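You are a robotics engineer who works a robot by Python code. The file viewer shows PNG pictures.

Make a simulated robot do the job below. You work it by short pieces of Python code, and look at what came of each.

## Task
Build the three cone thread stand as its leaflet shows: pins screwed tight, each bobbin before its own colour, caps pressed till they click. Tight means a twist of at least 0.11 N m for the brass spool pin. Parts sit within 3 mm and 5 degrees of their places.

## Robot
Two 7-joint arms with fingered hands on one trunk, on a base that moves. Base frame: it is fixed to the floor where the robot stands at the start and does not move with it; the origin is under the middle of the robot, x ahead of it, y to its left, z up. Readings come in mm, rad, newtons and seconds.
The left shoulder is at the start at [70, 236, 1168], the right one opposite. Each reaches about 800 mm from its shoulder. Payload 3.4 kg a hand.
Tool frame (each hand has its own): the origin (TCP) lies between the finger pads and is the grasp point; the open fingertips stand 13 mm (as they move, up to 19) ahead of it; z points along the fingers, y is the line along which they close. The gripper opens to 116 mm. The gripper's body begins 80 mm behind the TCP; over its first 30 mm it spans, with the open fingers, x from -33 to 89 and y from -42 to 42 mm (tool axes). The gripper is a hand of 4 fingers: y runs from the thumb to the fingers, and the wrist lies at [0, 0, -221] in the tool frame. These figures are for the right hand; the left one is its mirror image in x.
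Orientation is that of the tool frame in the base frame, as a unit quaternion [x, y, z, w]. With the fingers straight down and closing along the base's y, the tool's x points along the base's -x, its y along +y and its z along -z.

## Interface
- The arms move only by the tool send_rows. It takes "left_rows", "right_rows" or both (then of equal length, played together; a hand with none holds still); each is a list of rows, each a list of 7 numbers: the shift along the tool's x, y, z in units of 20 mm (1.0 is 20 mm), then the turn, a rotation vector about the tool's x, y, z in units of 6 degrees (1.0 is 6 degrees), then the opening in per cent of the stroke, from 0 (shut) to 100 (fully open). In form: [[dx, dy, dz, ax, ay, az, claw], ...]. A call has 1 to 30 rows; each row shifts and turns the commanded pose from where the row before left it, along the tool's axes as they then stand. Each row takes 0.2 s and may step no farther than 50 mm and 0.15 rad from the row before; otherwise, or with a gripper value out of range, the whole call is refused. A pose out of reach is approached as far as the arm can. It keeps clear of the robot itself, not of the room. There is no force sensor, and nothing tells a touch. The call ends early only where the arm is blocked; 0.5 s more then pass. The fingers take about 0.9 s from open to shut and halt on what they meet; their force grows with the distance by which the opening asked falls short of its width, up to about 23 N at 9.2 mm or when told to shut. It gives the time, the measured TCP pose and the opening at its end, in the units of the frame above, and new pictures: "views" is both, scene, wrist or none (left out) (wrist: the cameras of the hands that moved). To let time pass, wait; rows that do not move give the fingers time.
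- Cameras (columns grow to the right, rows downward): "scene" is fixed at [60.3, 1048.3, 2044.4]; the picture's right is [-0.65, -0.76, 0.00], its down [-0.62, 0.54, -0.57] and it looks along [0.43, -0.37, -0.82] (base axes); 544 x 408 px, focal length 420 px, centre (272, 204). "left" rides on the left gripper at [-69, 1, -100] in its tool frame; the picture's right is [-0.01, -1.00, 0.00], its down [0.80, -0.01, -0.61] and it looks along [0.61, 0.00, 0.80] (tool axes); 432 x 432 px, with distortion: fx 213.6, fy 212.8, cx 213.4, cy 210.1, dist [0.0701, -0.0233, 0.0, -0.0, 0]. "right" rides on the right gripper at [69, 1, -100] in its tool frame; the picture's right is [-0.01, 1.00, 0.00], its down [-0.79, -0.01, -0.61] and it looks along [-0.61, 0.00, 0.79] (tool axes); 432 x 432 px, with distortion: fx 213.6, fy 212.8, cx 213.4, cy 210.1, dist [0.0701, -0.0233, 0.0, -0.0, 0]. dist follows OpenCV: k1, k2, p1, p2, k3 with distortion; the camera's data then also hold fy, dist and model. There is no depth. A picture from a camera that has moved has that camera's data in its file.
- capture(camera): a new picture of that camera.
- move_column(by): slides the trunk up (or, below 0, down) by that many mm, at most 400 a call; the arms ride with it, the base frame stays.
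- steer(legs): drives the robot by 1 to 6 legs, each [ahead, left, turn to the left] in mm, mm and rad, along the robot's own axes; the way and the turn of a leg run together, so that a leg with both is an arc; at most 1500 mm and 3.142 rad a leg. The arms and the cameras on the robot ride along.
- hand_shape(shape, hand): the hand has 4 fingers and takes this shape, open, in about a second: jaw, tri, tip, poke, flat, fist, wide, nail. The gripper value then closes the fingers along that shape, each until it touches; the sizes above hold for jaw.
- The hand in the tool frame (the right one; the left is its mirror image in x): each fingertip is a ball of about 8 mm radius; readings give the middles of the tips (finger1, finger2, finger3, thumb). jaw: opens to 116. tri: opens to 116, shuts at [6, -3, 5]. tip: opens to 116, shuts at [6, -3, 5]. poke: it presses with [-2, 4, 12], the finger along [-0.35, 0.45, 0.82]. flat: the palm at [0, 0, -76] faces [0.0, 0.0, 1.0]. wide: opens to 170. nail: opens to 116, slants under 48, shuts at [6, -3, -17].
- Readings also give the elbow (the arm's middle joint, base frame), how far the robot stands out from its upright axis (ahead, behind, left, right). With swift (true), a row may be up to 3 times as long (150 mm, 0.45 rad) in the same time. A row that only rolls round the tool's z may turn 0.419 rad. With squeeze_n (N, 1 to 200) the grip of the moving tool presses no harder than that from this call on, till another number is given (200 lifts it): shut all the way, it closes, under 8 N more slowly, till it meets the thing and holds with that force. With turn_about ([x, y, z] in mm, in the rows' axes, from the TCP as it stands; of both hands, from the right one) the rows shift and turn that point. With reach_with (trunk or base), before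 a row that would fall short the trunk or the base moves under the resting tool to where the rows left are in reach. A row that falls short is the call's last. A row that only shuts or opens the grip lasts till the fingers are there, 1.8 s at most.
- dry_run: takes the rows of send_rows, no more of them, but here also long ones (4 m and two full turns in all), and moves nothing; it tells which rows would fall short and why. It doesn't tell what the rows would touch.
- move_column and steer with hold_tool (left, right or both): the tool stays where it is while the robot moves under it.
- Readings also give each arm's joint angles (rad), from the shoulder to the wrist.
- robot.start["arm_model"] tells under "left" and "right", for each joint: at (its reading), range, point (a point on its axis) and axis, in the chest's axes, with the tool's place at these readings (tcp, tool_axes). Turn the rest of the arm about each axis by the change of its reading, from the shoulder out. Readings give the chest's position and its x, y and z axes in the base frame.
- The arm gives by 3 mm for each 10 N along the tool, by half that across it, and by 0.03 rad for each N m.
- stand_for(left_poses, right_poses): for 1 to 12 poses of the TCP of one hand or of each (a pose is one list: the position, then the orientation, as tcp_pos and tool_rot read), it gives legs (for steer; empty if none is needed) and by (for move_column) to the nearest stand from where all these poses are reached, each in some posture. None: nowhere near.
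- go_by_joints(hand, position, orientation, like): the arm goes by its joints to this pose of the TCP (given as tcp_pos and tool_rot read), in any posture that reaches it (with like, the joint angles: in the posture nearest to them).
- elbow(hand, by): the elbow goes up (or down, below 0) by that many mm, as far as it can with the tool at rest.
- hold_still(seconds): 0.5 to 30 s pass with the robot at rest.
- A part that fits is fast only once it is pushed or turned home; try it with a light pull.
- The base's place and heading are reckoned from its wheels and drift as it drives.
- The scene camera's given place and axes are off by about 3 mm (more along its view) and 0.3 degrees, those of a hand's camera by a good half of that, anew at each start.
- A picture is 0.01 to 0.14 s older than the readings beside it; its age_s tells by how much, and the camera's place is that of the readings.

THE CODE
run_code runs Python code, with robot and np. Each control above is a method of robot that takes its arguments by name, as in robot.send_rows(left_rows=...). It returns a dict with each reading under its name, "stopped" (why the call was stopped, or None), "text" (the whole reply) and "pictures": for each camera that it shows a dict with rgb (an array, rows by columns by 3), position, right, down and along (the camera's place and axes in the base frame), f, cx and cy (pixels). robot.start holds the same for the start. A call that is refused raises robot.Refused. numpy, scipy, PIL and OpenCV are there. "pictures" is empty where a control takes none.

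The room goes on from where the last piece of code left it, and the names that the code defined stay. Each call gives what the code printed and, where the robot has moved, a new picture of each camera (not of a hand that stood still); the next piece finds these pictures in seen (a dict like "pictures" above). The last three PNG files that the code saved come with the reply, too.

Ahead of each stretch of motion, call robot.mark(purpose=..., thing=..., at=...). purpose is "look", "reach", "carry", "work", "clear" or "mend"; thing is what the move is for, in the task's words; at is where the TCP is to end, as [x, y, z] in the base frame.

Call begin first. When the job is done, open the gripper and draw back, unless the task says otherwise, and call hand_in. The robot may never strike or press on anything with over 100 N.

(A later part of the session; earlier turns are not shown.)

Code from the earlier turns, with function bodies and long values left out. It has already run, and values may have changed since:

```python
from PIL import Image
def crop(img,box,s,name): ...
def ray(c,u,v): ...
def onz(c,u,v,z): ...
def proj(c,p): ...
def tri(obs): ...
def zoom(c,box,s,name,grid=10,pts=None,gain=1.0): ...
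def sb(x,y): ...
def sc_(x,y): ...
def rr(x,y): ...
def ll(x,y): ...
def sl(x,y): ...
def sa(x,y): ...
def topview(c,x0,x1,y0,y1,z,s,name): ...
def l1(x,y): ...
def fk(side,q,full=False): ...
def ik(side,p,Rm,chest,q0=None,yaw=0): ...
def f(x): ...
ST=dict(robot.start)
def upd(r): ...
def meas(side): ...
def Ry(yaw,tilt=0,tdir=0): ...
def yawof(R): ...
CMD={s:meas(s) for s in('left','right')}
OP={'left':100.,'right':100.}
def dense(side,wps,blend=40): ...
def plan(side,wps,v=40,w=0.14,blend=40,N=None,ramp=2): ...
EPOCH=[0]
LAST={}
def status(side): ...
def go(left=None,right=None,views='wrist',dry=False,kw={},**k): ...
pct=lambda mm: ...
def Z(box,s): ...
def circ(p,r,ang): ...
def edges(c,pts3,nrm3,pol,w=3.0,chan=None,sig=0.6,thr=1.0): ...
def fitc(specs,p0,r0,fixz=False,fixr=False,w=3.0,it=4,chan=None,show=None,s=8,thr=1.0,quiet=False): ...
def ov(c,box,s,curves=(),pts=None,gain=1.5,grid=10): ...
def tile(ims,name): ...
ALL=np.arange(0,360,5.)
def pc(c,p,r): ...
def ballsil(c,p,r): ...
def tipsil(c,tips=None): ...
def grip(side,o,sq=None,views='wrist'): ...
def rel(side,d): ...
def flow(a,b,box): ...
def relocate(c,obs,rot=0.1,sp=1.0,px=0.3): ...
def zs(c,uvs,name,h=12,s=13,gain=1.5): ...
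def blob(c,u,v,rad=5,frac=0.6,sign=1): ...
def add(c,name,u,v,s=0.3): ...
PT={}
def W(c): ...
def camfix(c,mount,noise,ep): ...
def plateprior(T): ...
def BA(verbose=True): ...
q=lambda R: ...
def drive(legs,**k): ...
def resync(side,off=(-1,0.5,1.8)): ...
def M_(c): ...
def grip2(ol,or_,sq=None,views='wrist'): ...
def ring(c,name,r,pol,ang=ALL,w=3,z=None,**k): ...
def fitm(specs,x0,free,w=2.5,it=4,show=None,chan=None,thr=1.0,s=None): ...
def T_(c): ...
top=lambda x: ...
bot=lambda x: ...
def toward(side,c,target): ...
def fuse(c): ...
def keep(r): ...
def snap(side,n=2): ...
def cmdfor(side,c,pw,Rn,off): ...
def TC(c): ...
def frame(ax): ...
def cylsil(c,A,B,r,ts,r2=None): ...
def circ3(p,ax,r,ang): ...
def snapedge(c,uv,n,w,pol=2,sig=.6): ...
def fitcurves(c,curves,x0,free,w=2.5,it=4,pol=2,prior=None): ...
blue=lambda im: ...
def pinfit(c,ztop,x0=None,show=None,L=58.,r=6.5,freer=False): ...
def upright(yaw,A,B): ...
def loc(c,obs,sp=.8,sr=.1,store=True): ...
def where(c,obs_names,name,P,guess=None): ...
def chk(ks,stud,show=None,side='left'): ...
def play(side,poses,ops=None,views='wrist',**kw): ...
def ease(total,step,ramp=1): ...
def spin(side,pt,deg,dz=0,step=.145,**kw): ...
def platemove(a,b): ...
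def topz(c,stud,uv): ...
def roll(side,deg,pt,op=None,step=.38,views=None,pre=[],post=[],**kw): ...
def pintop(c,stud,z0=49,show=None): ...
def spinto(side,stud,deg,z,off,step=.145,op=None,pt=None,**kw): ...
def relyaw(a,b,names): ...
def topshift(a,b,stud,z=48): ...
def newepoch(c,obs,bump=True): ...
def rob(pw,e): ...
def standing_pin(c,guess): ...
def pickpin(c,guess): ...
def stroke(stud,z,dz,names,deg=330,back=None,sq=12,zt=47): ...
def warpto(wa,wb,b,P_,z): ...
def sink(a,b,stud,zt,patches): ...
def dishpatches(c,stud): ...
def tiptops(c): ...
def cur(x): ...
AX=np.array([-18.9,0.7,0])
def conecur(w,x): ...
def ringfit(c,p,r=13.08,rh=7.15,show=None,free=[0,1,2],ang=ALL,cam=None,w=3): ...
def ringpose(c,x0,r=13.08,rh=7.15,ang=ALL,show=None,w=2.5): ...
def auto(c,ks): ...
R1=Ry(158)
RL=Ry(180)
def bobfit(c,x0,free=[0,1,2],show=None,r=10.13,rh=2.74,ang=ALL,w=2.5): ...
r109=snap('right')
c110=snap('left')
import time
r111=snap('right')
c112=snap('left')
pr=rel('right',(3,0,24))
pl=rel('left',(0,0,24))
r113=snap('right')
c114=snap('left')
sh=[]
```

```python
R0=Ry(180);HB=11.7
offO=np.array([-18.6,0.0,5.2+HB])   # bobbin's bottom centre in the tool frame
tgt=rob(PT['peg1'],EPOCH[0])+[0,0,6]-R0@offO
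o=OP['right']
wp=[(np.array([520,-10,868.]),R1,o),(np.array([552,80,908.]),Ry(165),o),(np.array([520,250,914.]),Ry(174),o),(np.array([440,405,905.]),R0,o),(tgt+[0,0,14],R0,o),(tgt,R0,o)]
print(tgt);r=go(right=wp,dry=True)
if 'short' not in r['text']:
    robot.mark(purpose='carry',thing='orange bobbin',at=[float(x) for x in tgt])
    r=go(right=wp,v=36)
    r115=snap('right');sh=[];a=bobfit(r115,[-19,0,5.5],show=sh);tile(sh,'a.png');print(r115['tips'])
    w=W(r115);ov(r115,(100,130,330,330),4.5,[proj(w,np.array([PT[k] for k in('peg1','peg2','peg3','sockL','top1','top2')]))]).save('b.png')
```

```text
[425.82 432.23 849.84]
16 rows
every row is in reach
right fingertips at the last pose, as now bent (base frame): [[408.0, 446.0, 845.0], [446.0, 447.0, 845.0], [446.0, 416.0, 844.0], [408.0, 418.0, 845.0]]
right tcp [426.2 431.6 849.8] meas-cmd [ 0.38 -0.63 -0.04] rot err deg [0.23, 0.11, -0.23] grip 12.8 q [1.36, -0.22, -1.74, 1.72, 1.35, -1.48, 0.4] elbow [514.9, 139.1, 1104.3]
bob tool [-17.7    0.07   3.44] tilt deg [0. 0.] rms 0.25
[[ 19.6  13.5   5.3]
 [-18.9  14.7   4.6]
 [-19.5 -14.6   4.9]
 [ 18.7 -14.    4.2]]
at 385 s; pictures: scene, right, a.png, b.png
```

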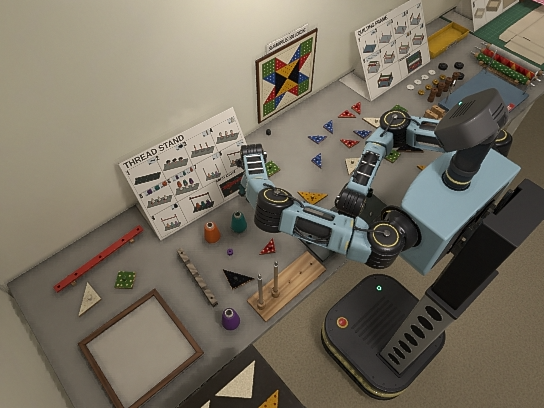

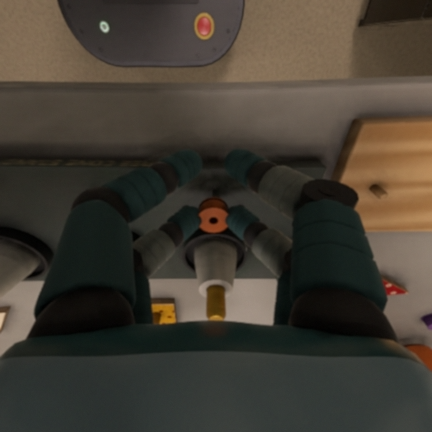

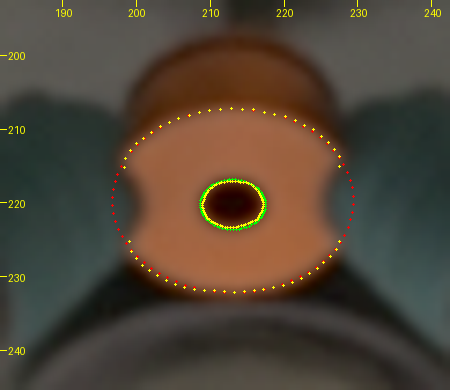

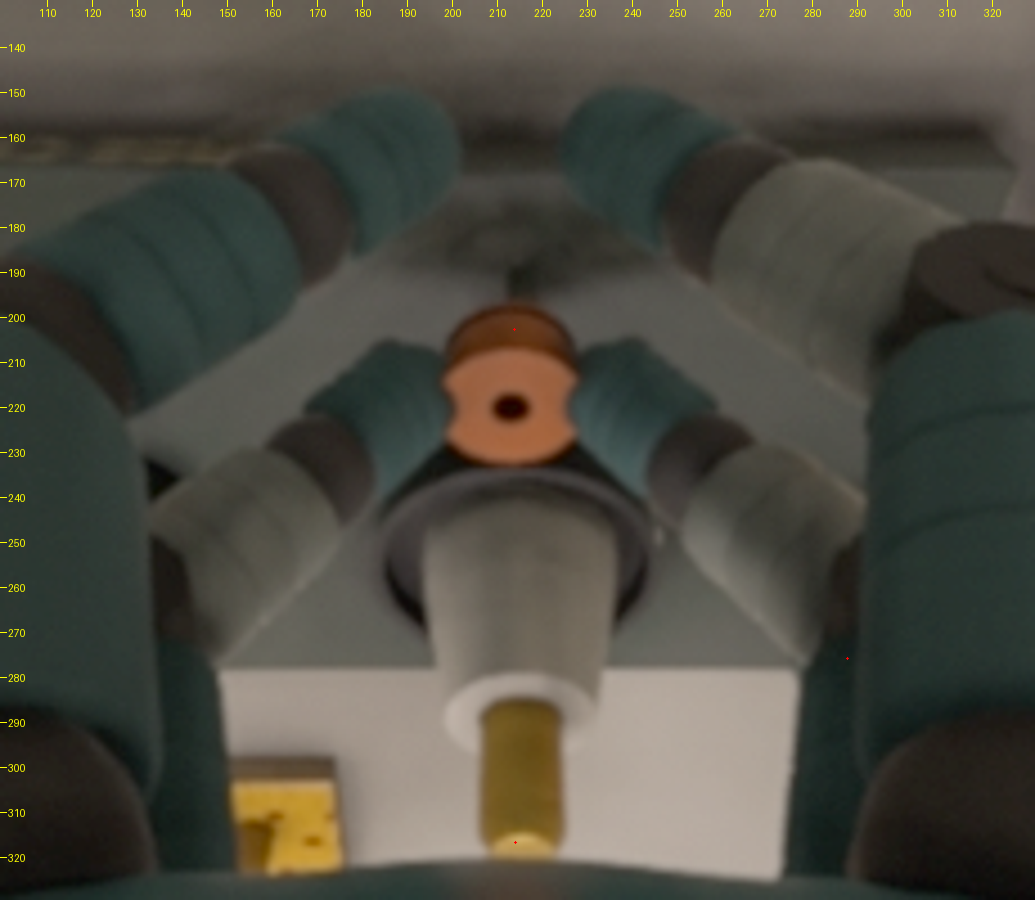

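```python
w=W(r115)
P=PT['peg1'];Sd=PT['stud1']
cur=[proj(w,circ([P[0],P[1],810],2.4,ALL)),proj(w,circ(P,2.4,ALL)),proj(w,circ([Sd[0],Sd[1],853],13.08,ALL)),proj(w,circ([Sd[0],Sd[1],820],29,ALL)),proj(w,circ([Sd[0],Sd[1],872],6.5,ALL)),proj(w,circ([Sd[0],Sd[1],853],7.15,ALL))]
tile([ov(r115,(195,175,235,215),18,cur[:2],gain=2.2,grid=5),ov(r115,(178,228,252,325),7.4,cur[2:],gain=1.8)],'a.png')
print(proj(w,[P[0],P[1],810]),w['tcp'])
# bobbin: top and bottom rims
t=TC(r115)
def curb(x):
    ax=np.array([x[3],x[4],1.]);ax/=np.linalg.norm(ax)
    return [proj(t,circ3(x[:3],ax,10.13,ALL)),proj(t,circ3(x[:3]+ax*x[5],ax,10.13,ALL))]
cs=curb(np.r_[a[:3],0,0,11.7]);ov(r115,(190,190,238,240),16,cs,gain=1.8,grid=5).save('b.png')
```

```text
[213.61 189.75] [427.11 431.81 849.6 ]
at 385 s; pictures: a.png, b.png
```

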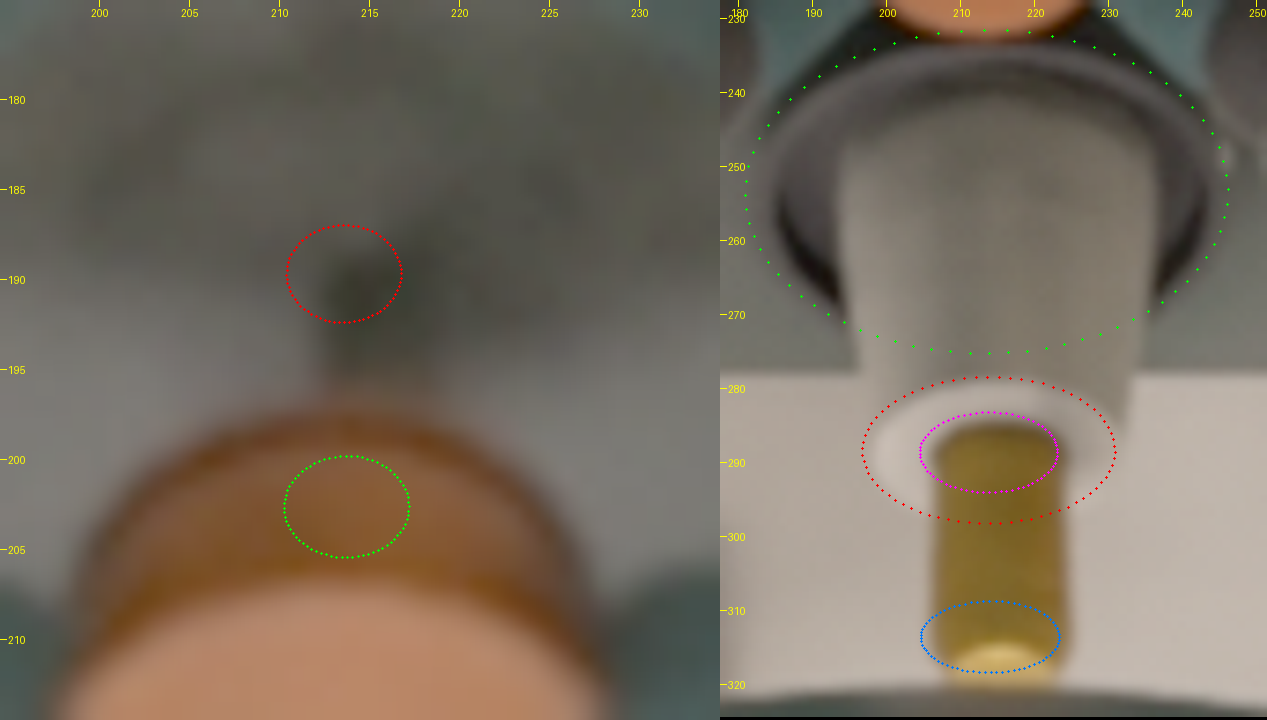

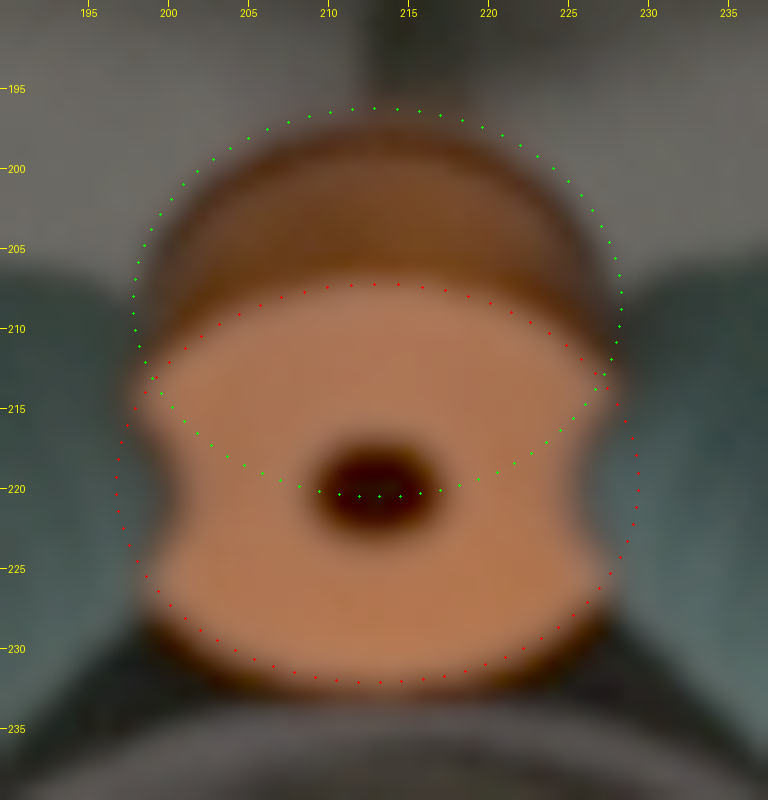

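```python
g=r115['rgb'].astype(float)@[.3,.59,.11]
np.set_printoptions(linewidth=200)
print(np.round(g[185:200,208:223]).astype(int))
hu,hv=blob(r115,213,220,7,.5,-1);print('hole',hu,hv)
for zt in(3.5,4.5,5.5):
    o_,d_=ray(t,hu,hv);print(zt,o_+d_*(zt-o_[2])/d_[2])
for nm,c in(('109',r109),('111',r111),('113',r113)):
    print(nm,blob(c,212.5,220,7,.5,-1))
print(np.round(g[192:236,211:216].mean(1)).astype(int))
print(np.round(g[274:322,212:218].mean(1)).astype(int))
print(np.round(g[300:308,200:230].mean(0)).astype(int))
print(np.round(g[254:258,188:243].mean(0)).astype(int))
```

```text
[[26 27 27 26 26 26 26 24 23 22 21 20 18 20 20]
 [26 26 26 26 24 24 24 24 22 20 19 18 18 18 20]
 [24 25 24 24 22 23 24 24 20 18 16 16 18 18 19]
 [24 23 22 23 21 20 21 20 16 15 14 15 16 18 19]
 [24 22 22 22 21 16 14 13 13 12 12 14 17 18 18]
 [26 24 24 23 19 14 10 10 10 11 13 15 16 16 18]
 [30 28 28 26 19 12 10  9 11 11 13 15 18 16 18]
 [34 33 31 28 21 14 10 10 12 12 14 15 18 18 18]
 [36 36 34 31 22 14 12 12 13 14 14 16 19 20 21]
 [37 36 36 33 24 16 13 14 14 14 16 19 22 24 26]
 [39 38 35 34 25 18 15 17 17 19 19 23 27 29 30]
 [39 37 37 34 28 22 21 22 22 22 22 25 31 33 36]
 [37 33 33 30 27 24 25 25 25 25 26 29 34 37 41]
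 [28 23 21 20 21 22 20 22 21 22 23 28 33 38 42]
 [18 17 19 22 23 24 23 22 22 20 18 19 22 30 39]]
hole 213.05377986883587 220.18122965469408
3.5 [-17.67   0.04   3.5 ]
4.5 [-18.52   0.03   4.5 ]
5.5 [-19.36   0.03   5.5 ]
109 (211.93250196281815, 219.45530321037805)
111 (212.18583997817728, 220.6186396741727)
113 (212.8697789734168, 219.08944573292547)
[16 18 20 22 26 26 21 23 32 34 34 33 31 31 32 49 71 79 80 79 79 79 80 80 73 47 17  6  5  5 12 37 65 79 81 81 82 83 85 80 56 32 33 35]
[ 64  64  64  64  68  89 115 124 123 113  85  52  38  42  46  49  52  51  51  49  48  48  47  48  48  49  50  51  52  52  53  53  53  52  52  52  52  52  54  58  68 102 135 131 123 115  88  57]
[124 125 125 126 127 120  95  70  60  58  56  55  54  53  52  52  51  50  50  50  52  53  55  57  73 104 129 136 136 136]
[21 23 24 25 28 39 58 72 75 74 71 69 66 64 64 62 61 60 58 55 54 54 53 53 53 55 57 58 57 57 56 54 53 53 54 54 55 55 56 58 58 59 60 61 62 61 61 59 49 32 23 22 22 18 13]
at 385 s; pictures: none, as the robot has not moved
```

```python
p0=CMD['right'][0].copy();d=np.array([0.5,1.55,0])
robot.mark(purpose='carry',thing='orange bobbin',at=[float(x) for x in p0+d+[0,0,-24]])
r=go(right=[(p0+d+[0,0,-2],R0,o),(p0+d+[0,0,-14],R0,o)],v=4,blend=1)
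r116=snap('right');print(blob(r116,213,220,7,.5,-1),r116['tips'])
ov(r116,(170,170,260,300),7,gain=1.8).save('a.png')
```

```text
right tcp [426.9 432.3 836.2] meas-cmd [ 0.58 -1.48  0.36] rot err deg [0.23, 0.11, -0.23] grip 12.2 q [1.34, -0.22, -1.76, 1.7, 1.33, -1.46, 0.39] elbow [514.1, 141.6, 1101.6]
(212.843713052889, 221.0154301536213) [[ 19.6  13.5   5.3]
 [-18.9  14.7   4.6]
 [-19.5 -14.6   4.9]
 [ 18.7 -14.    4.2]]
at 387 s; pictures: scene, right, a.png
```

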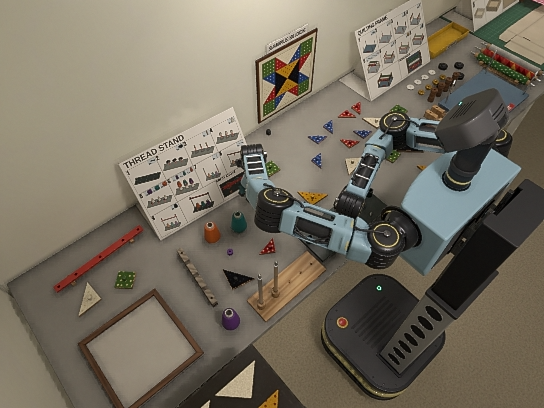

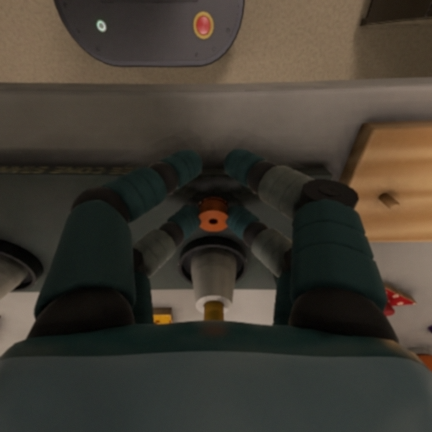

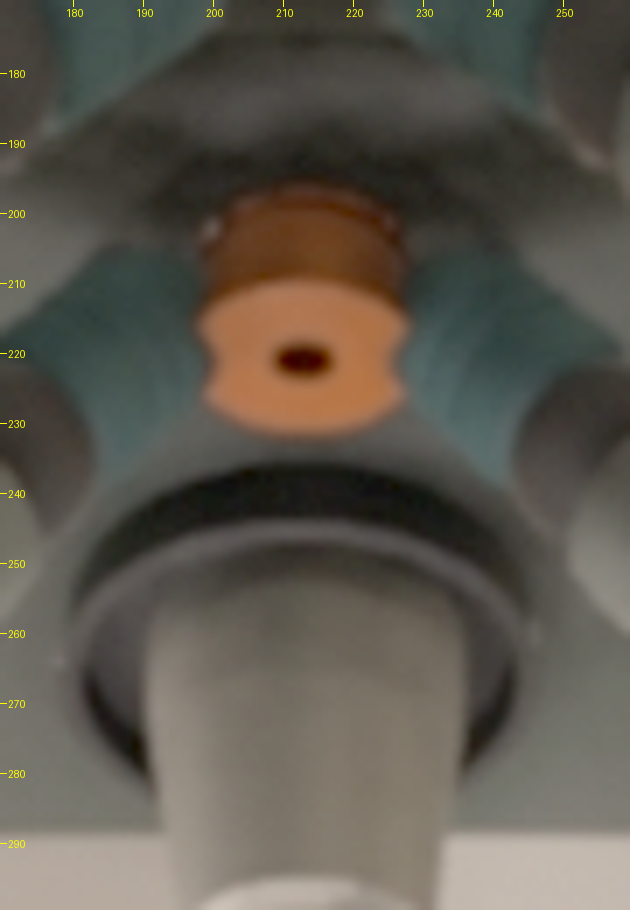

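```python
lum=lambda im:im@np.array([.3,.59,.11])
def prof(c,u0,u1,v0,v1,axis):
    g=lum(c['rgb'].astype(float))[v0:v1,u0:u1].mean(1 if axis=='v' else 0);s=v0 if axis=='v' else u0
    print(' '.join(f'{s+i}:{x:.0f}' for i,x in enumerate(g)))
prof(r116,210,216,192,250,'v');prof(r116,210,216,285,312,'v');prof(r116,185,242,266,271,'u')
w=W(r116);t=TC(r116)
for nm,pp in dict(slv=[Sd[0]-13.08,Sd[1],853],bore=[Sd[0]-7.15,Sd[1],853],dish=[Sd[0]-29,Sd[1],820],c=[Sd[0],Sd[1],830]).items(): print(nm,proj(w,pp),proj(W(r115),pp))
for tl in(0,4,8,12):
    ax=np.array([np.sin(np.radians(tl)),0,np.cos(np.radians(tl))]);c0=np.array([-18.9,0,4.5]);e=np.array([ax[2],0,-ax[0]])
    print(tl,[np.round(proj(t,q)[1],1) for q in(c0+ax*11+e*10,c0+e*10,c0,c0-e*10)])
print(w['tcp'])
```

```text
192:7 193:6 194:6 195:6 196:12 197:18 198:17 199:18 200:25 201:28 202:28 203:28 204:29 205:29 206:29 207:27 208:27 209:35 210:57 211:75 212:80 213:80 214:81 215:81 216:81 217:78 218:63 219:35 220:11 221:7 222:11 223:34 224:63 225:81 226:84 227:84 228:84 229:83 230:79 231:60 232:39 233:29 234:26 235:19 236:8 237:4 238:4 239:4 240:5 241:5 242:5 243:7 244:22 245:37 246:37 247:22 248:12 249:14
285:65 286:66 287:66 288:66 289:67 290:67 291:68 292:68 293:67 294:73 295:101 296:129 297:137 298:134 299:122 300:85 301:48 302:39 303:42 304:46 305:49 306:51 307:56 308:56 309:55 310:51 311:47
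185:18 186:20 187:23 188:24 189:27 190:43 191:68 192:81 193:82 194:79 195:77 196:73 197:70 198:67 199:64 200:62 201:60 202:59 203:59 204:58 205:58 206:57 207:56 208:55 209:54 210:54 211:54 212:55 213:57 214:58 215:59 216:60 217:60 218:60 219:60 220:60 221:59 222:59 223:59 224:59 225:58 226:58 227:58 228:57 229:56 230:57 231:58 232:59 233:59 234:59 235:53 236:39 237:25 238:22 239:20 240:16 241:11
slv [213.14 294.41] [213.67 278.45]
bore [213.24 299.23] [213.75 283.26]
dish [212.75 242.67] [213.21 231.62]
c [213.22 277.03] [213.65 264.43]
0 [np.float64(197.7), np.float64(208.0), np.float64(220.6), np.float64(232.2)]
4 [np.float64(197.4), np.float64(208.7), np.float64(220.6), np.float64(231.5)]
8 [np.float64(197.2), np.float64(209.5), np.float64(220.6), np.float64(230.7)]
12 [np.float64(197.1), np.float64(210.4), np.float64(220.6), np.float64(229.8)]
[427.68 432.22 836.73]
at 387 s; pictures: none, as the robot has not moved
```

```python
p1=CMD['right'][0].copy()
r=go(right=[(p1+[-0.8,0,-2],R0,o),(p1+[-0.8,0,-9],R0,o)],v=4,blend=1)
r117=snap('right');print(blob(r117,213,220,7,.5,-1),r117['tips'])
ov(r117,(170,170,260,300),7,gain=1.8).save('a.png')
```

```text
right tcp [425.9 432.5 828.3] meas-cmd [ 0.38 -1.28  1.46] rot err deg [0.11, -0.0, -0.23] grip 12.3 q [1.33, -0.23, -1.78, 1.69, 1.32, -1.44, 0.39] elbow [513.0, 141.4, 1094.3]
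(213.45836722219084, 218.974980581636) [[ 19.6  13.5   5.3]
 [-18.9  14.7   4.6]
 [-19.5 -14.6   4.9]
 [ 18.7 -14.    4.2]]
at 388 s; pictures: scene, right, a.png
```

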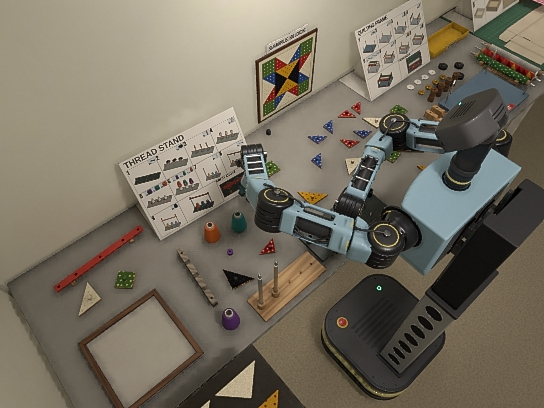

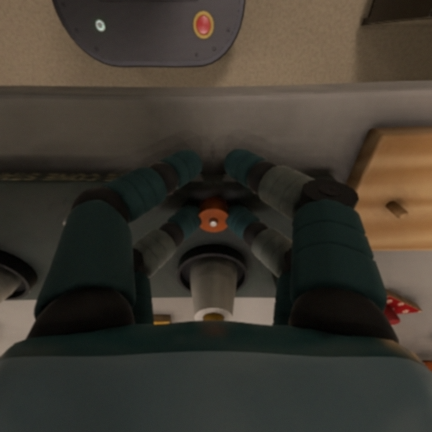

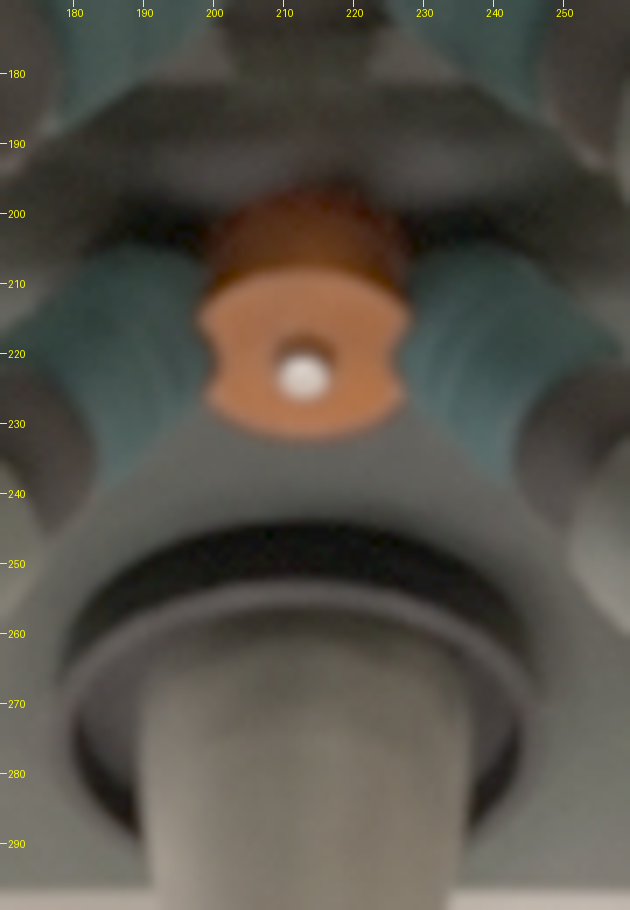

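```python
robot.mark(purpose='clear',thing='orange bobbin',at=[590,0,920])
grip('right',pct(30),views=None)
p1=CMD['right'][0].copy()
r=go(right=[(p1+[0,0,40],R0,pct(34)),(p1+[14,-25,86],R0,pct(36)),(np.array([520,230,920.]),R0,pct(36)),(np.array([590,0,920.]),R0,pct(36))],v=40,blend=25)
r118=LAST['right']
ol=OP['left']
offT=np.array([-19.0,0.3,15.3]);tg2=rob(PT['peg2'],EPOCH[0])+[0,0,7]-R0@offT
wl=[(np.array([735,500,900.]),R0,ol),(np.array([540,385,912.]),R0,ol),(np.array([445,348,905.]),R0,ol),(tg2+[0,0,14],R0,ol),(tg2,R0,ol)]
r=go(left=wl,dry=True);print(ST['chest position'],ST['trunk travel left (down, up)'])
c119=snap('left');print(blob(c119,212,163,7,.5,-1),blob(c114,212,163,7,.5,-1),blob(c112,212,163,7,.5,-1),c119['tips'])
```

```text
right tcp [426.3 431.9 826.4] meas-cmd [ 0.78 -1.88 -0.44] rot err deg [0.23, 0.11, -0.23] grip 29.4 q [1.33, -0.23, -1.78, 1.68, 1.31, -1.44, 0.39] elbow [510.3, 144.5, 1093.0]
right tcp [589.2  -1.7 919.7] meas-cmd [-0.8 -1.7 -0.3] rot err deg [0.23, 0.11, -0.23] grip 35.5 q [1.51, 1.3, -1.58, 2.12, 1.52, -1.52, -0.75] elbow [362.2, -202.6, 1158.4]
14 rows
every row is in reach
left fingertips at the last pose, as now bent (base frame): [[444.0, 360.0, 846.0], [406.0, 352.0, 848.0], [406.0, 338.0, 848.0], [444.0, 329.0, 846.0]]
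[193.1, 289.6, 1166.1] [-675.0, 265.0]
(212.95817256081995, 163.70655243513048) (211.99404947581914, 163.64992115862543) (212.36350003710933, 163.37957240683454) [[-18.4  15.1   3.8]
 [ 18.7   7.2   2. ]
 [ 18.7  -6.8   1.7]
 [-19.3 -16.    4.5]]
at 394 s; pictures: scene, right
```

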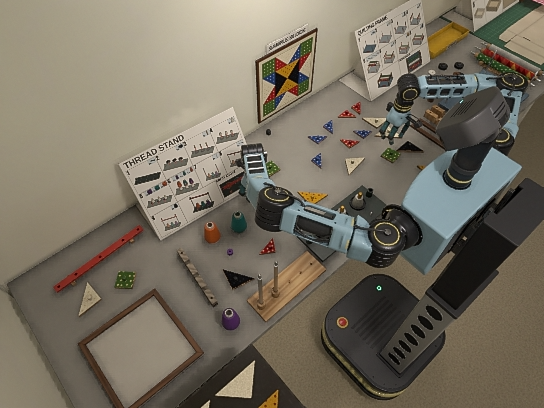

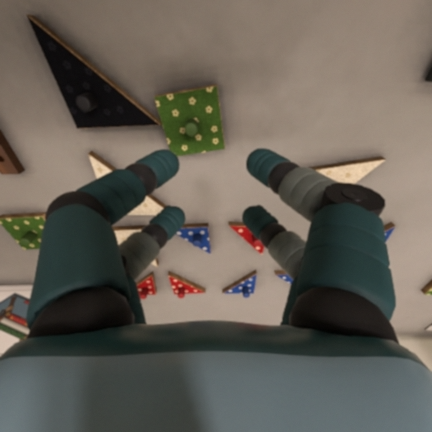

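```python
robot.mark(purpose='carry',thing='teal bobbin',at=[float(x) for x in tg2])
tg2=tg2+[0,0,2];wl[-1]=(tg2,R0,ol)
r=go(left=wl,v=36)
c120=snap('left');print(blob(c120,212,163,7,.5,-1),c120['tips'])
w=W(c120);P=PT['peg2']
cur=[proj(w,circ([P[0],P[1],810],2.4,ALL)),proj(w,circ(P,2.4,ALL))]
ov(c120,(185,125,240,190),14,cur,gain=2,grid=5).save('a.png')
print({k:proj(w,PT[k]) for k in PT if not k.startswith('stud')})
```

```text
left tcp [424.9 344.1 852. ] meas-cmd [ 0.63 -0.08  0.75] rot err deg [0.11, -0.11, -0.11] grip 14.6 q [1.78, 0.36, -2.09, 2.41, -1.78, 1.13, 0.47] elbow [520.7, 602.5, 1207.3]
(212.37090503790506, 163.45854497825053) [[-18.4  15.1   3.8]
 [ 18.9   6.9   1.7]
 [ 18.7  -6.8   1.7]
 [-18.9 -14.2   4.2]]
{'cFL': array([ 78.55, 101.63]), 'cFR': array([364.3 ,  90.37]), 'cNL': array([-25.67, 160.67]), 'cNR': array([445.38, 167.51]), 'cream': array([-662066.3 ,  492607.96]), 'dishB': array([ 2217.86, -1874.97]), 'peg1': array([ 63.23, 145.46]), 'peg2': array([212.04, 149.65]), 'peg3': array([359.11, 150.8 ]), 'sl2': array([209.15, 220.02]), 'sockL': array([-123.79,   26.22]), 'sockR': array([556.57,  34.56]), 'yellow': array([404.3 , 204.66]), 'pin1': array([-167.55,  190.16]), 'pin2': array([ -6.37, 200.96]), 'pin3': array([517.82, 220.86]), 'top1': array([-105.82,   -7.82]), 'top2': array([215.24, -26.63]), 'top3': array([534.95,   2.65])}
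at 398 s; pictures: scene, left, a.png
```

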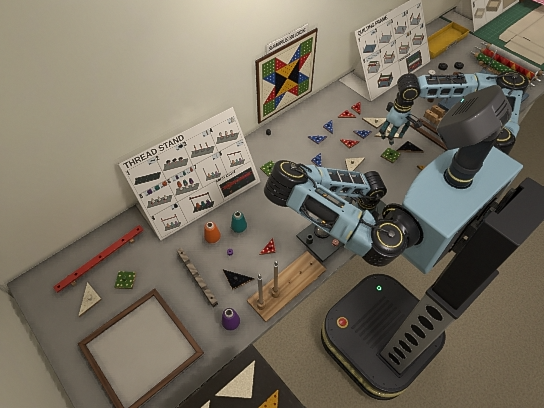

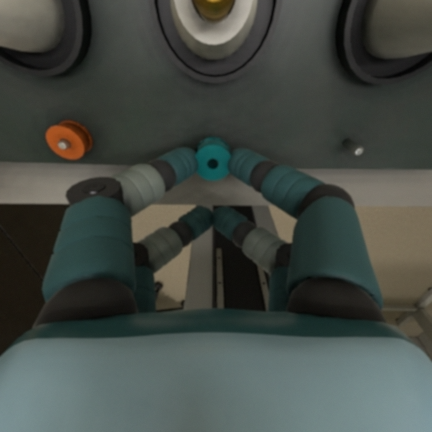

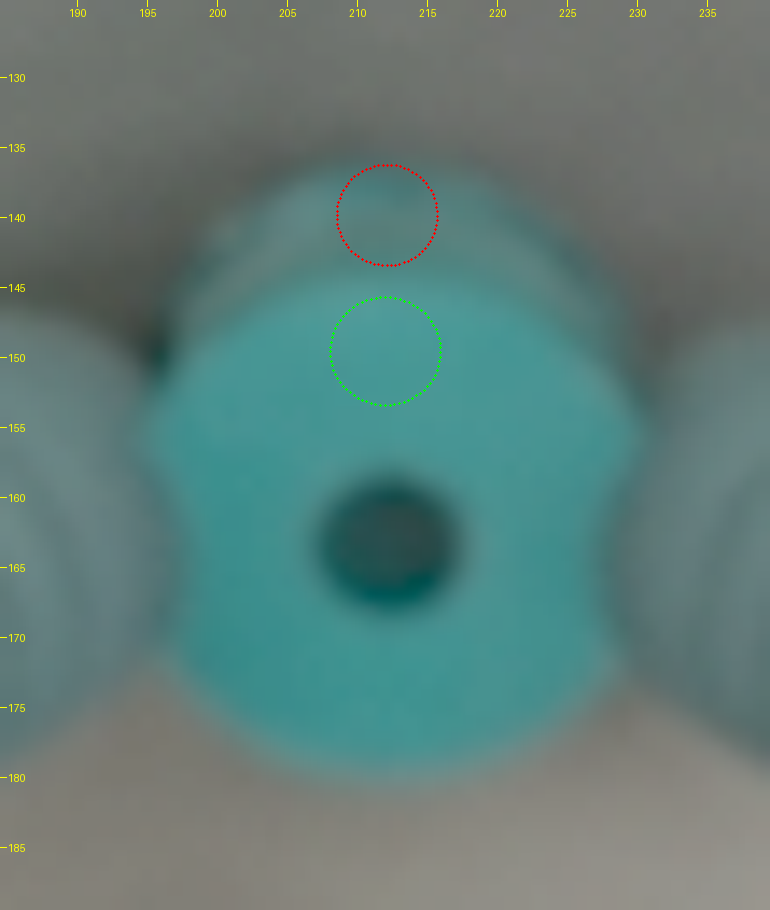

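```python
ob={'peg1':(*blob(c120,63,145.5,8,.6),.3),'peg3':(*blob(c120,359,151,8,.6),.3)}
print(ob);w=loc(c120,ob,store=False)
zs(c120,[ob['peg1'][:2],ob['peg3'][:2]],'a.png',h=26,s=10)
sh=[];b=bobfit(c120,[-19,0.3,3.5],show=sh);b2=bobfit(c120,b[:3],free=[0,1,2,3,4])
t=TC(c120);hu,hv=blob(c120,212,163,7,.5,-1)
for zt in(2.5,3.5,4.5):
    o_,d_=ray(t,hu,hv);q=o_+d_*(zt-o_[2])/d_[2];print(q,w['tcp']+w['R']@q)
print(w['tcp'],PT['peg2'])
prof(c120,209,216,130,186,'v');prof(c112,209,216,130,186,'v');prof(c110,209,216,130,186,'v')
cur=[proj(w,circ([*PT['stud2'][:2],853],13.08,ALL)),proj(w,circ([*PT['stud2'][:2],816],18,ALL)),proj(w,circ([*PT['stud2'][:2],820],29,ALL))]
ov(c120,(150,0,280,95),7,cur).save('b.png')
```

```text
{'peg1': (61.8505662887303, 145.20560869110014, 0.3), 'peg3': (358.07298425150407, 150.96742066768905, 0.3)}
loc [-0.07 -0.66 -0.12  0.    0.    0.04] res {'peg1': [0.0, 0.1], 'peg3': [0.0, -0.1]}
bob tool [-18.54   0.1    4.95] tilt deg [0. 0.] rms 0.25
bob tool [-18.24   0.11   5.62] tilt deg [ 1.3 -1.3] rms 0.27
[-19.64   0.13   2.5 ] [445.45 343.74 849.47]
[-19.17   0.13   3.5 ] [444.99 343.74 848.47]
[-18.71   0.12   4.5 ] [444.52 343.74 847.47]
[425.82 343.59 851.97] [443.99 344.66 826.95]
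130:50 131:49 132:48 133:45 134:42 135:40 136:40 137:44 138:48 139:52 140:54 141:53 142:53 143:54 144:58 145:66 146:72 147:73 148:72 149:71 150:69 151:69 152:68 153:69 154:68 155:68 156:67 157:64 158:55 159:39 160:24 161:19 162:19 163:19 164:18 165:19 166:19 167:26 168:41 169:56 170:63 171:65 172:64 173:64 174:63 175:64 176:64 177:64 178:64 179:65 180:66 181:65 182:66 183:67 184:69 185:70
130:81 131:77 132:72 133:67 134:62 135:58 136:52 137:41 138:27 139:23 140:29 141:32 142:32 143:34 144:44 145:60 146:71 147:75 148:76 149:77 150:78 151:80 152:82 153:83 154:85 155:87 156:89 157:89 158:81 159:56 160:28 161:15 162:13 163:13 164:14 165:14 166:17 167:32 168:66 169:101 170:121 171:128 172:130 173:133 174:136 175:138 176:141 177:144 178:147 179:148 180:139 181:121 182:108 183:105 184:104 185:102
130:76 131:72 132:67 133:62 134:57 135:52 136:47 137:37 138:24 139:22 140:28 141:31 142:30 143:33 144:42 145:58 146:69 147:73 148:74 149:75 150:76 151:78 152:80 153:82 154:83 155:85 156:87 157:87 158:79 159:54 160:26 161:15 162:13 163:12 164:12 165:13 166:17 167:35 168:68 169:101 170:118 171:124 172:126 173:127 174:130 175:133 176:136 177:138 178:141 179:141 180:131 181:118 182:111 183:112 184:114 185:117
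at 398 s; pictures: a.png, b.png
```

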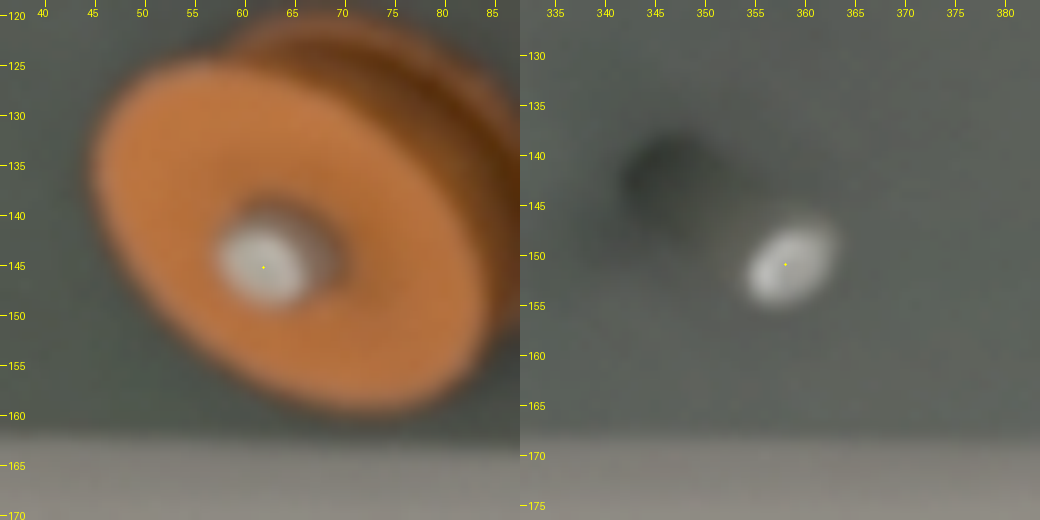

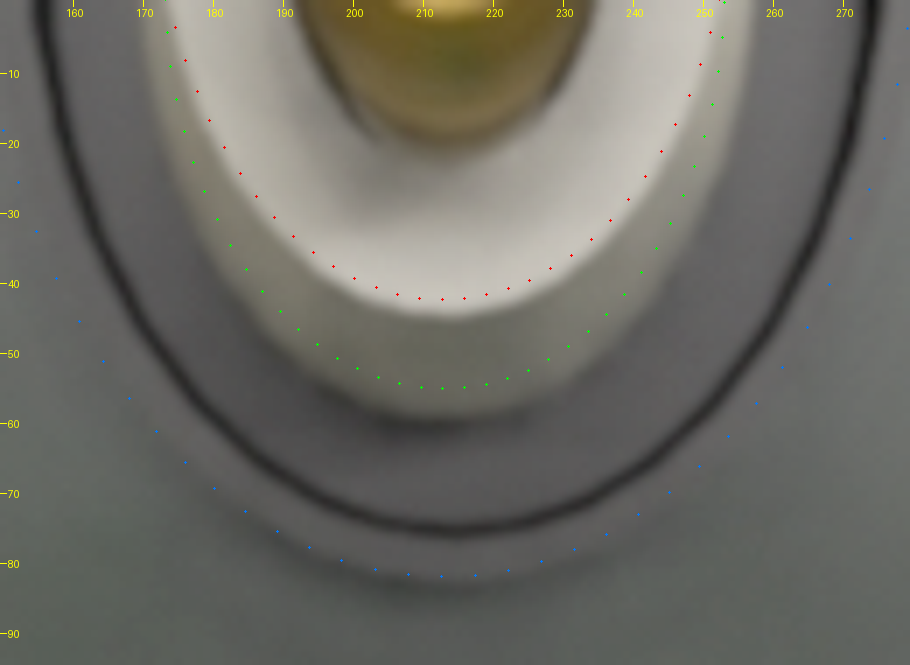

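```python
p0=CMD['left'][0].copy();d=np.array([-0.85,0.9,0])
robot.mark(purpose='carry',thing='teal bobbin',at=[float(x) for x in p0+d+[0,0,-25]])
r=go(left=[(p0+d+[0,0,-3],R0,ol),(p0+d+[0,0,-13.5],R0,ol)],v=4,blend=1)
c121=snap('left');print(blob(c121,212,163,7,.5,-1),c121['tips'])
w=W(c121);ob={k:(*blob(c121,*proj(w,PT[k]),8,.6),.3) for k in('peg1','peg3')};w=loc(c121,ob,store=False);print(w['tcp'])
prof(c121,209,216,130,186,'v')
ov(c121,(185,125,240,190),10,gain=2,grid=5).save('a.png')
```

```text
left tcp [424.5 345.4 838.5] meas-cmd [1.08 0.32 0.75] rot err deg [0.11, -0.0, -0.11] grip 14.9 q [1.75, 0.35, -2.13, 2.4, -1.83, 1.12, 0.48] elbow [522.4, 598.7, 1203.5]
(212.3963725490196, 164.34429901960786) [[-18.4  15.1   3.8]
 [ 19.9   6.6   1.8]
 [ 18.7  -6.8   1.7]
 [-18.9 -14.2   4.2]]
loc [-0.16 -1.01  0.1   0.02 -0.    0.1 ] res {'peg1': [0.0, 0.2], 'peg3': [0.0, -0.1]}
[424.88 344.77 838.65]
130:43 131:43 132:43 133:41 134:39 135:38 136:37 137:41 138:46 139:48 140:48 141:45 142:46 143:47 144:51 145:61 146:68 147:71 148:70 149:69 150:68 151:68 152:67 153:67 154:67 155:66 156:67 157:71 158:81 159:83 160:67 161:43 162:29 163:25 164:26 165:26 166:26 167:30 168:42 169:56 170:63 171:64 172:64 173:64 174:64 175:63 176:64 177:64 178:64 179:63 180:60 181:54 182:49 183:49 184:49 185:51
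at 399 s; pictures: scene, left, a.png
```

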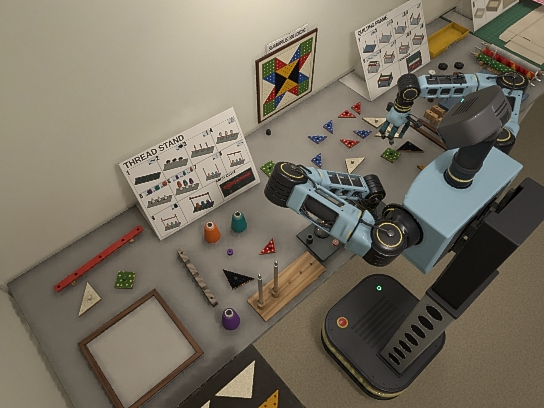

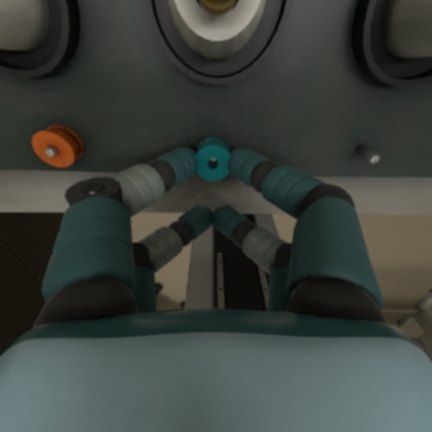

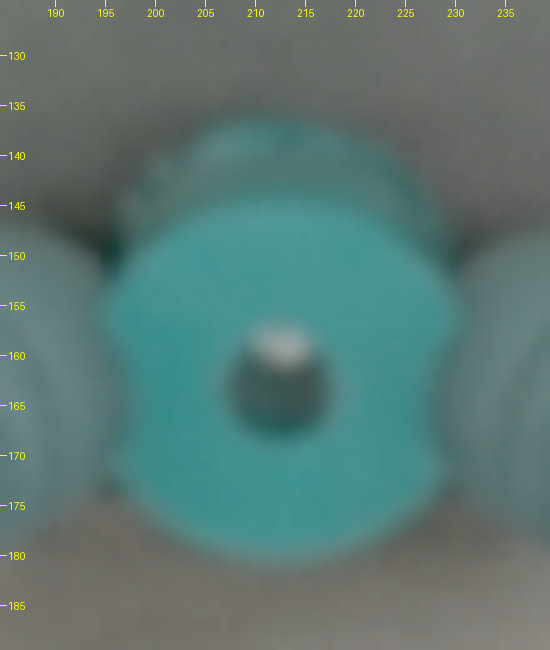

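```python
p1=CMD['left'][0].copy()
r=go(left=[(p1+[0,0,-11.5],R0,ol)],v=6,views=None)
robot.mark(purpose='clear',thing='teal bobbin',at=[float(x) for x in p1+[0,0,70]])
grip('left',pct(32),views=None)
r=upd(robot.move_column(by=80));print(r['stopped'],ST['chest position'])
for s in('left','right'): resync(s,(0,0,0));status(s)
c122=snap('left');S10=snap('scene',3)
Image.fromarray(c122['rgb']).resize((864,864),Image.BICUBIC).save('a.png')
topview(W(S10),380,900,420,960,803,1.8,'b.png')
```

```text
left tcp [423.6 344.7 827.7] meas-cmd [ 0.18 -0.38  1.45] rot err deg [0.11, -0.11, -0.11] grip 15.0 q [1.72, 0.34, -2.15, 2.38, -1.87, 1.11, 0.5] elbow [522.5, 594.5, 1192.5]
left tcp [423.6 344.6 827.2] meas-cmd [ 0.18 -0.48  0.95] rot err deg [0.11, -0.11, -0.11] grip 30.3 q [1.72, 0.34, -2.15, 2.38, -1.87, 1.11, 0.5] elbow [522.5, 594.5, 1192.5]
None [192.8, 288.3, 1246.3]
left tcp [423.6 344.  905.1] meas-cmd [0. 0. 0.] rot err deg [0.11, -0.0, -0.0] grip 32.0 q [1.73, 0.33, -2.16, 2.37, -1.86, 1.1, 0.5] elbow [525.2, 593.1, 1275.3]
right tcp [590.   -0.5 999.1] meas-cmd [0. 0. 0.] rot err deg [0.34, 0.11, -0.0] grip 35.5 q [1.5, 1.3, -1.58, 2.12, 1.52, -1.51, -0.75] elbow [360.7, -200.2, 1239.2]
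at 403 s; pictures: scene, right, left, a.png, b.png
```

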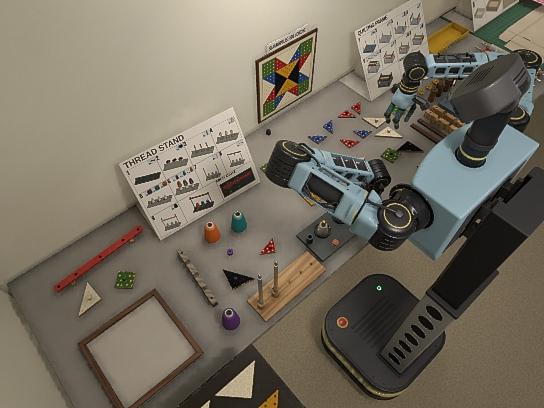

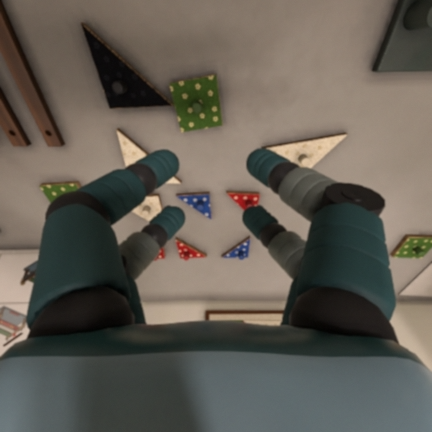

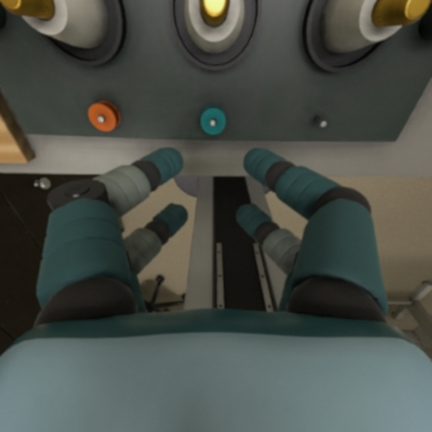

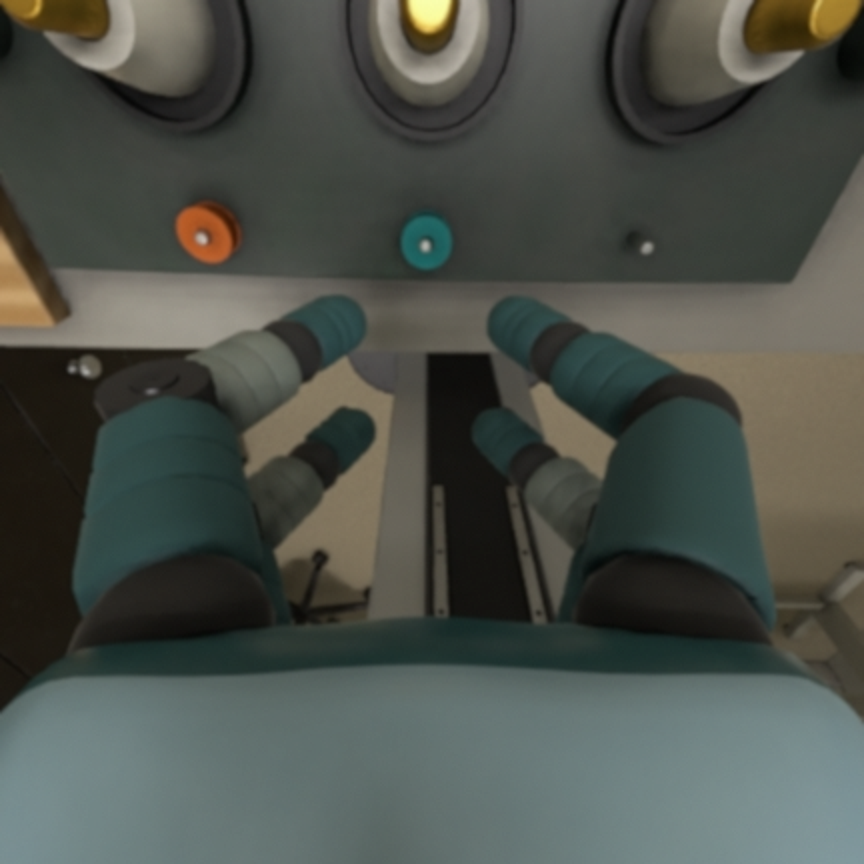

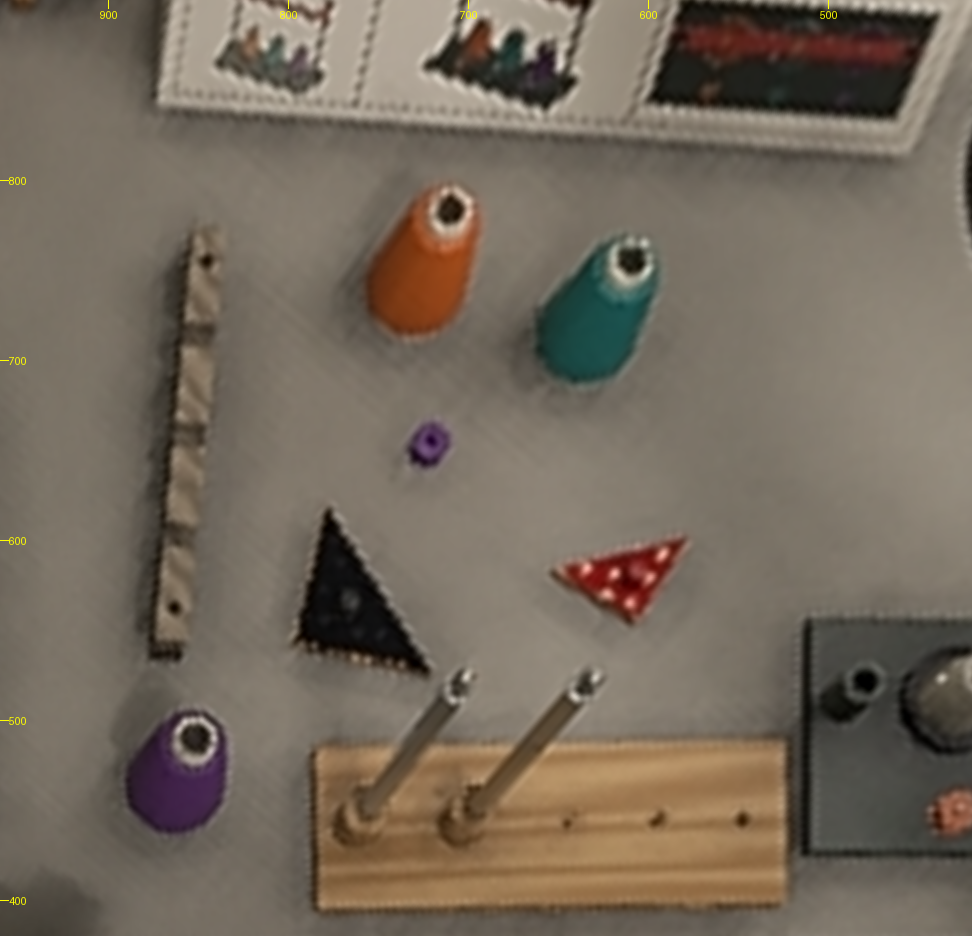

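```python
PB=np.array([653.5,717,809.5]);pl=np.r_[PB[:2],842]-R0@AX
wl=[(np.array([520,450,918.]),R0,pct(34)),(np.array([622,680,905.]),R0,pct(34)),(pl+[0,0,15],R0,pct(34)),(pl,R0,pct(34))]
r=go(left=wl,dry=True)
if 'short' not in r['text']:
    robot.mark(purpose='reach',thing='purple bobbin',at=[float(x) for x in pl-[0,0,28]])
    r=go(left=wl,v=40)
    c123=snap('left');m=M_(c123);u,v=proj(m,PB);print(u,v)
    Image.fromarray(c123['rgb']).resize((864,864),Image.BICUBIC).save('a.png')
```

```text
14 rows
every row is in reach
left fingertips at the last pose, as now bent (base frame): [[652.0, 743.0, 839.0], [614.0, 743.0, 840.0], [614.0, 696.0, 840.0], [652.0, 694.0, 839.0]]
left tcp [633.4 718.6 843.6] meas-cmd [-1.2  2.3  1.6] rot err deg [-0.0, -0.11, -0.11] grip 32.7 q [1.6, 1.2, -2.18, 1.54, -1.54, 0.99, -1.24] elbow [380.2, 774.5, 1233.0]
215.10134419735198 141.2181294245644
at 407 s; pictures: scene, left, a.png
```

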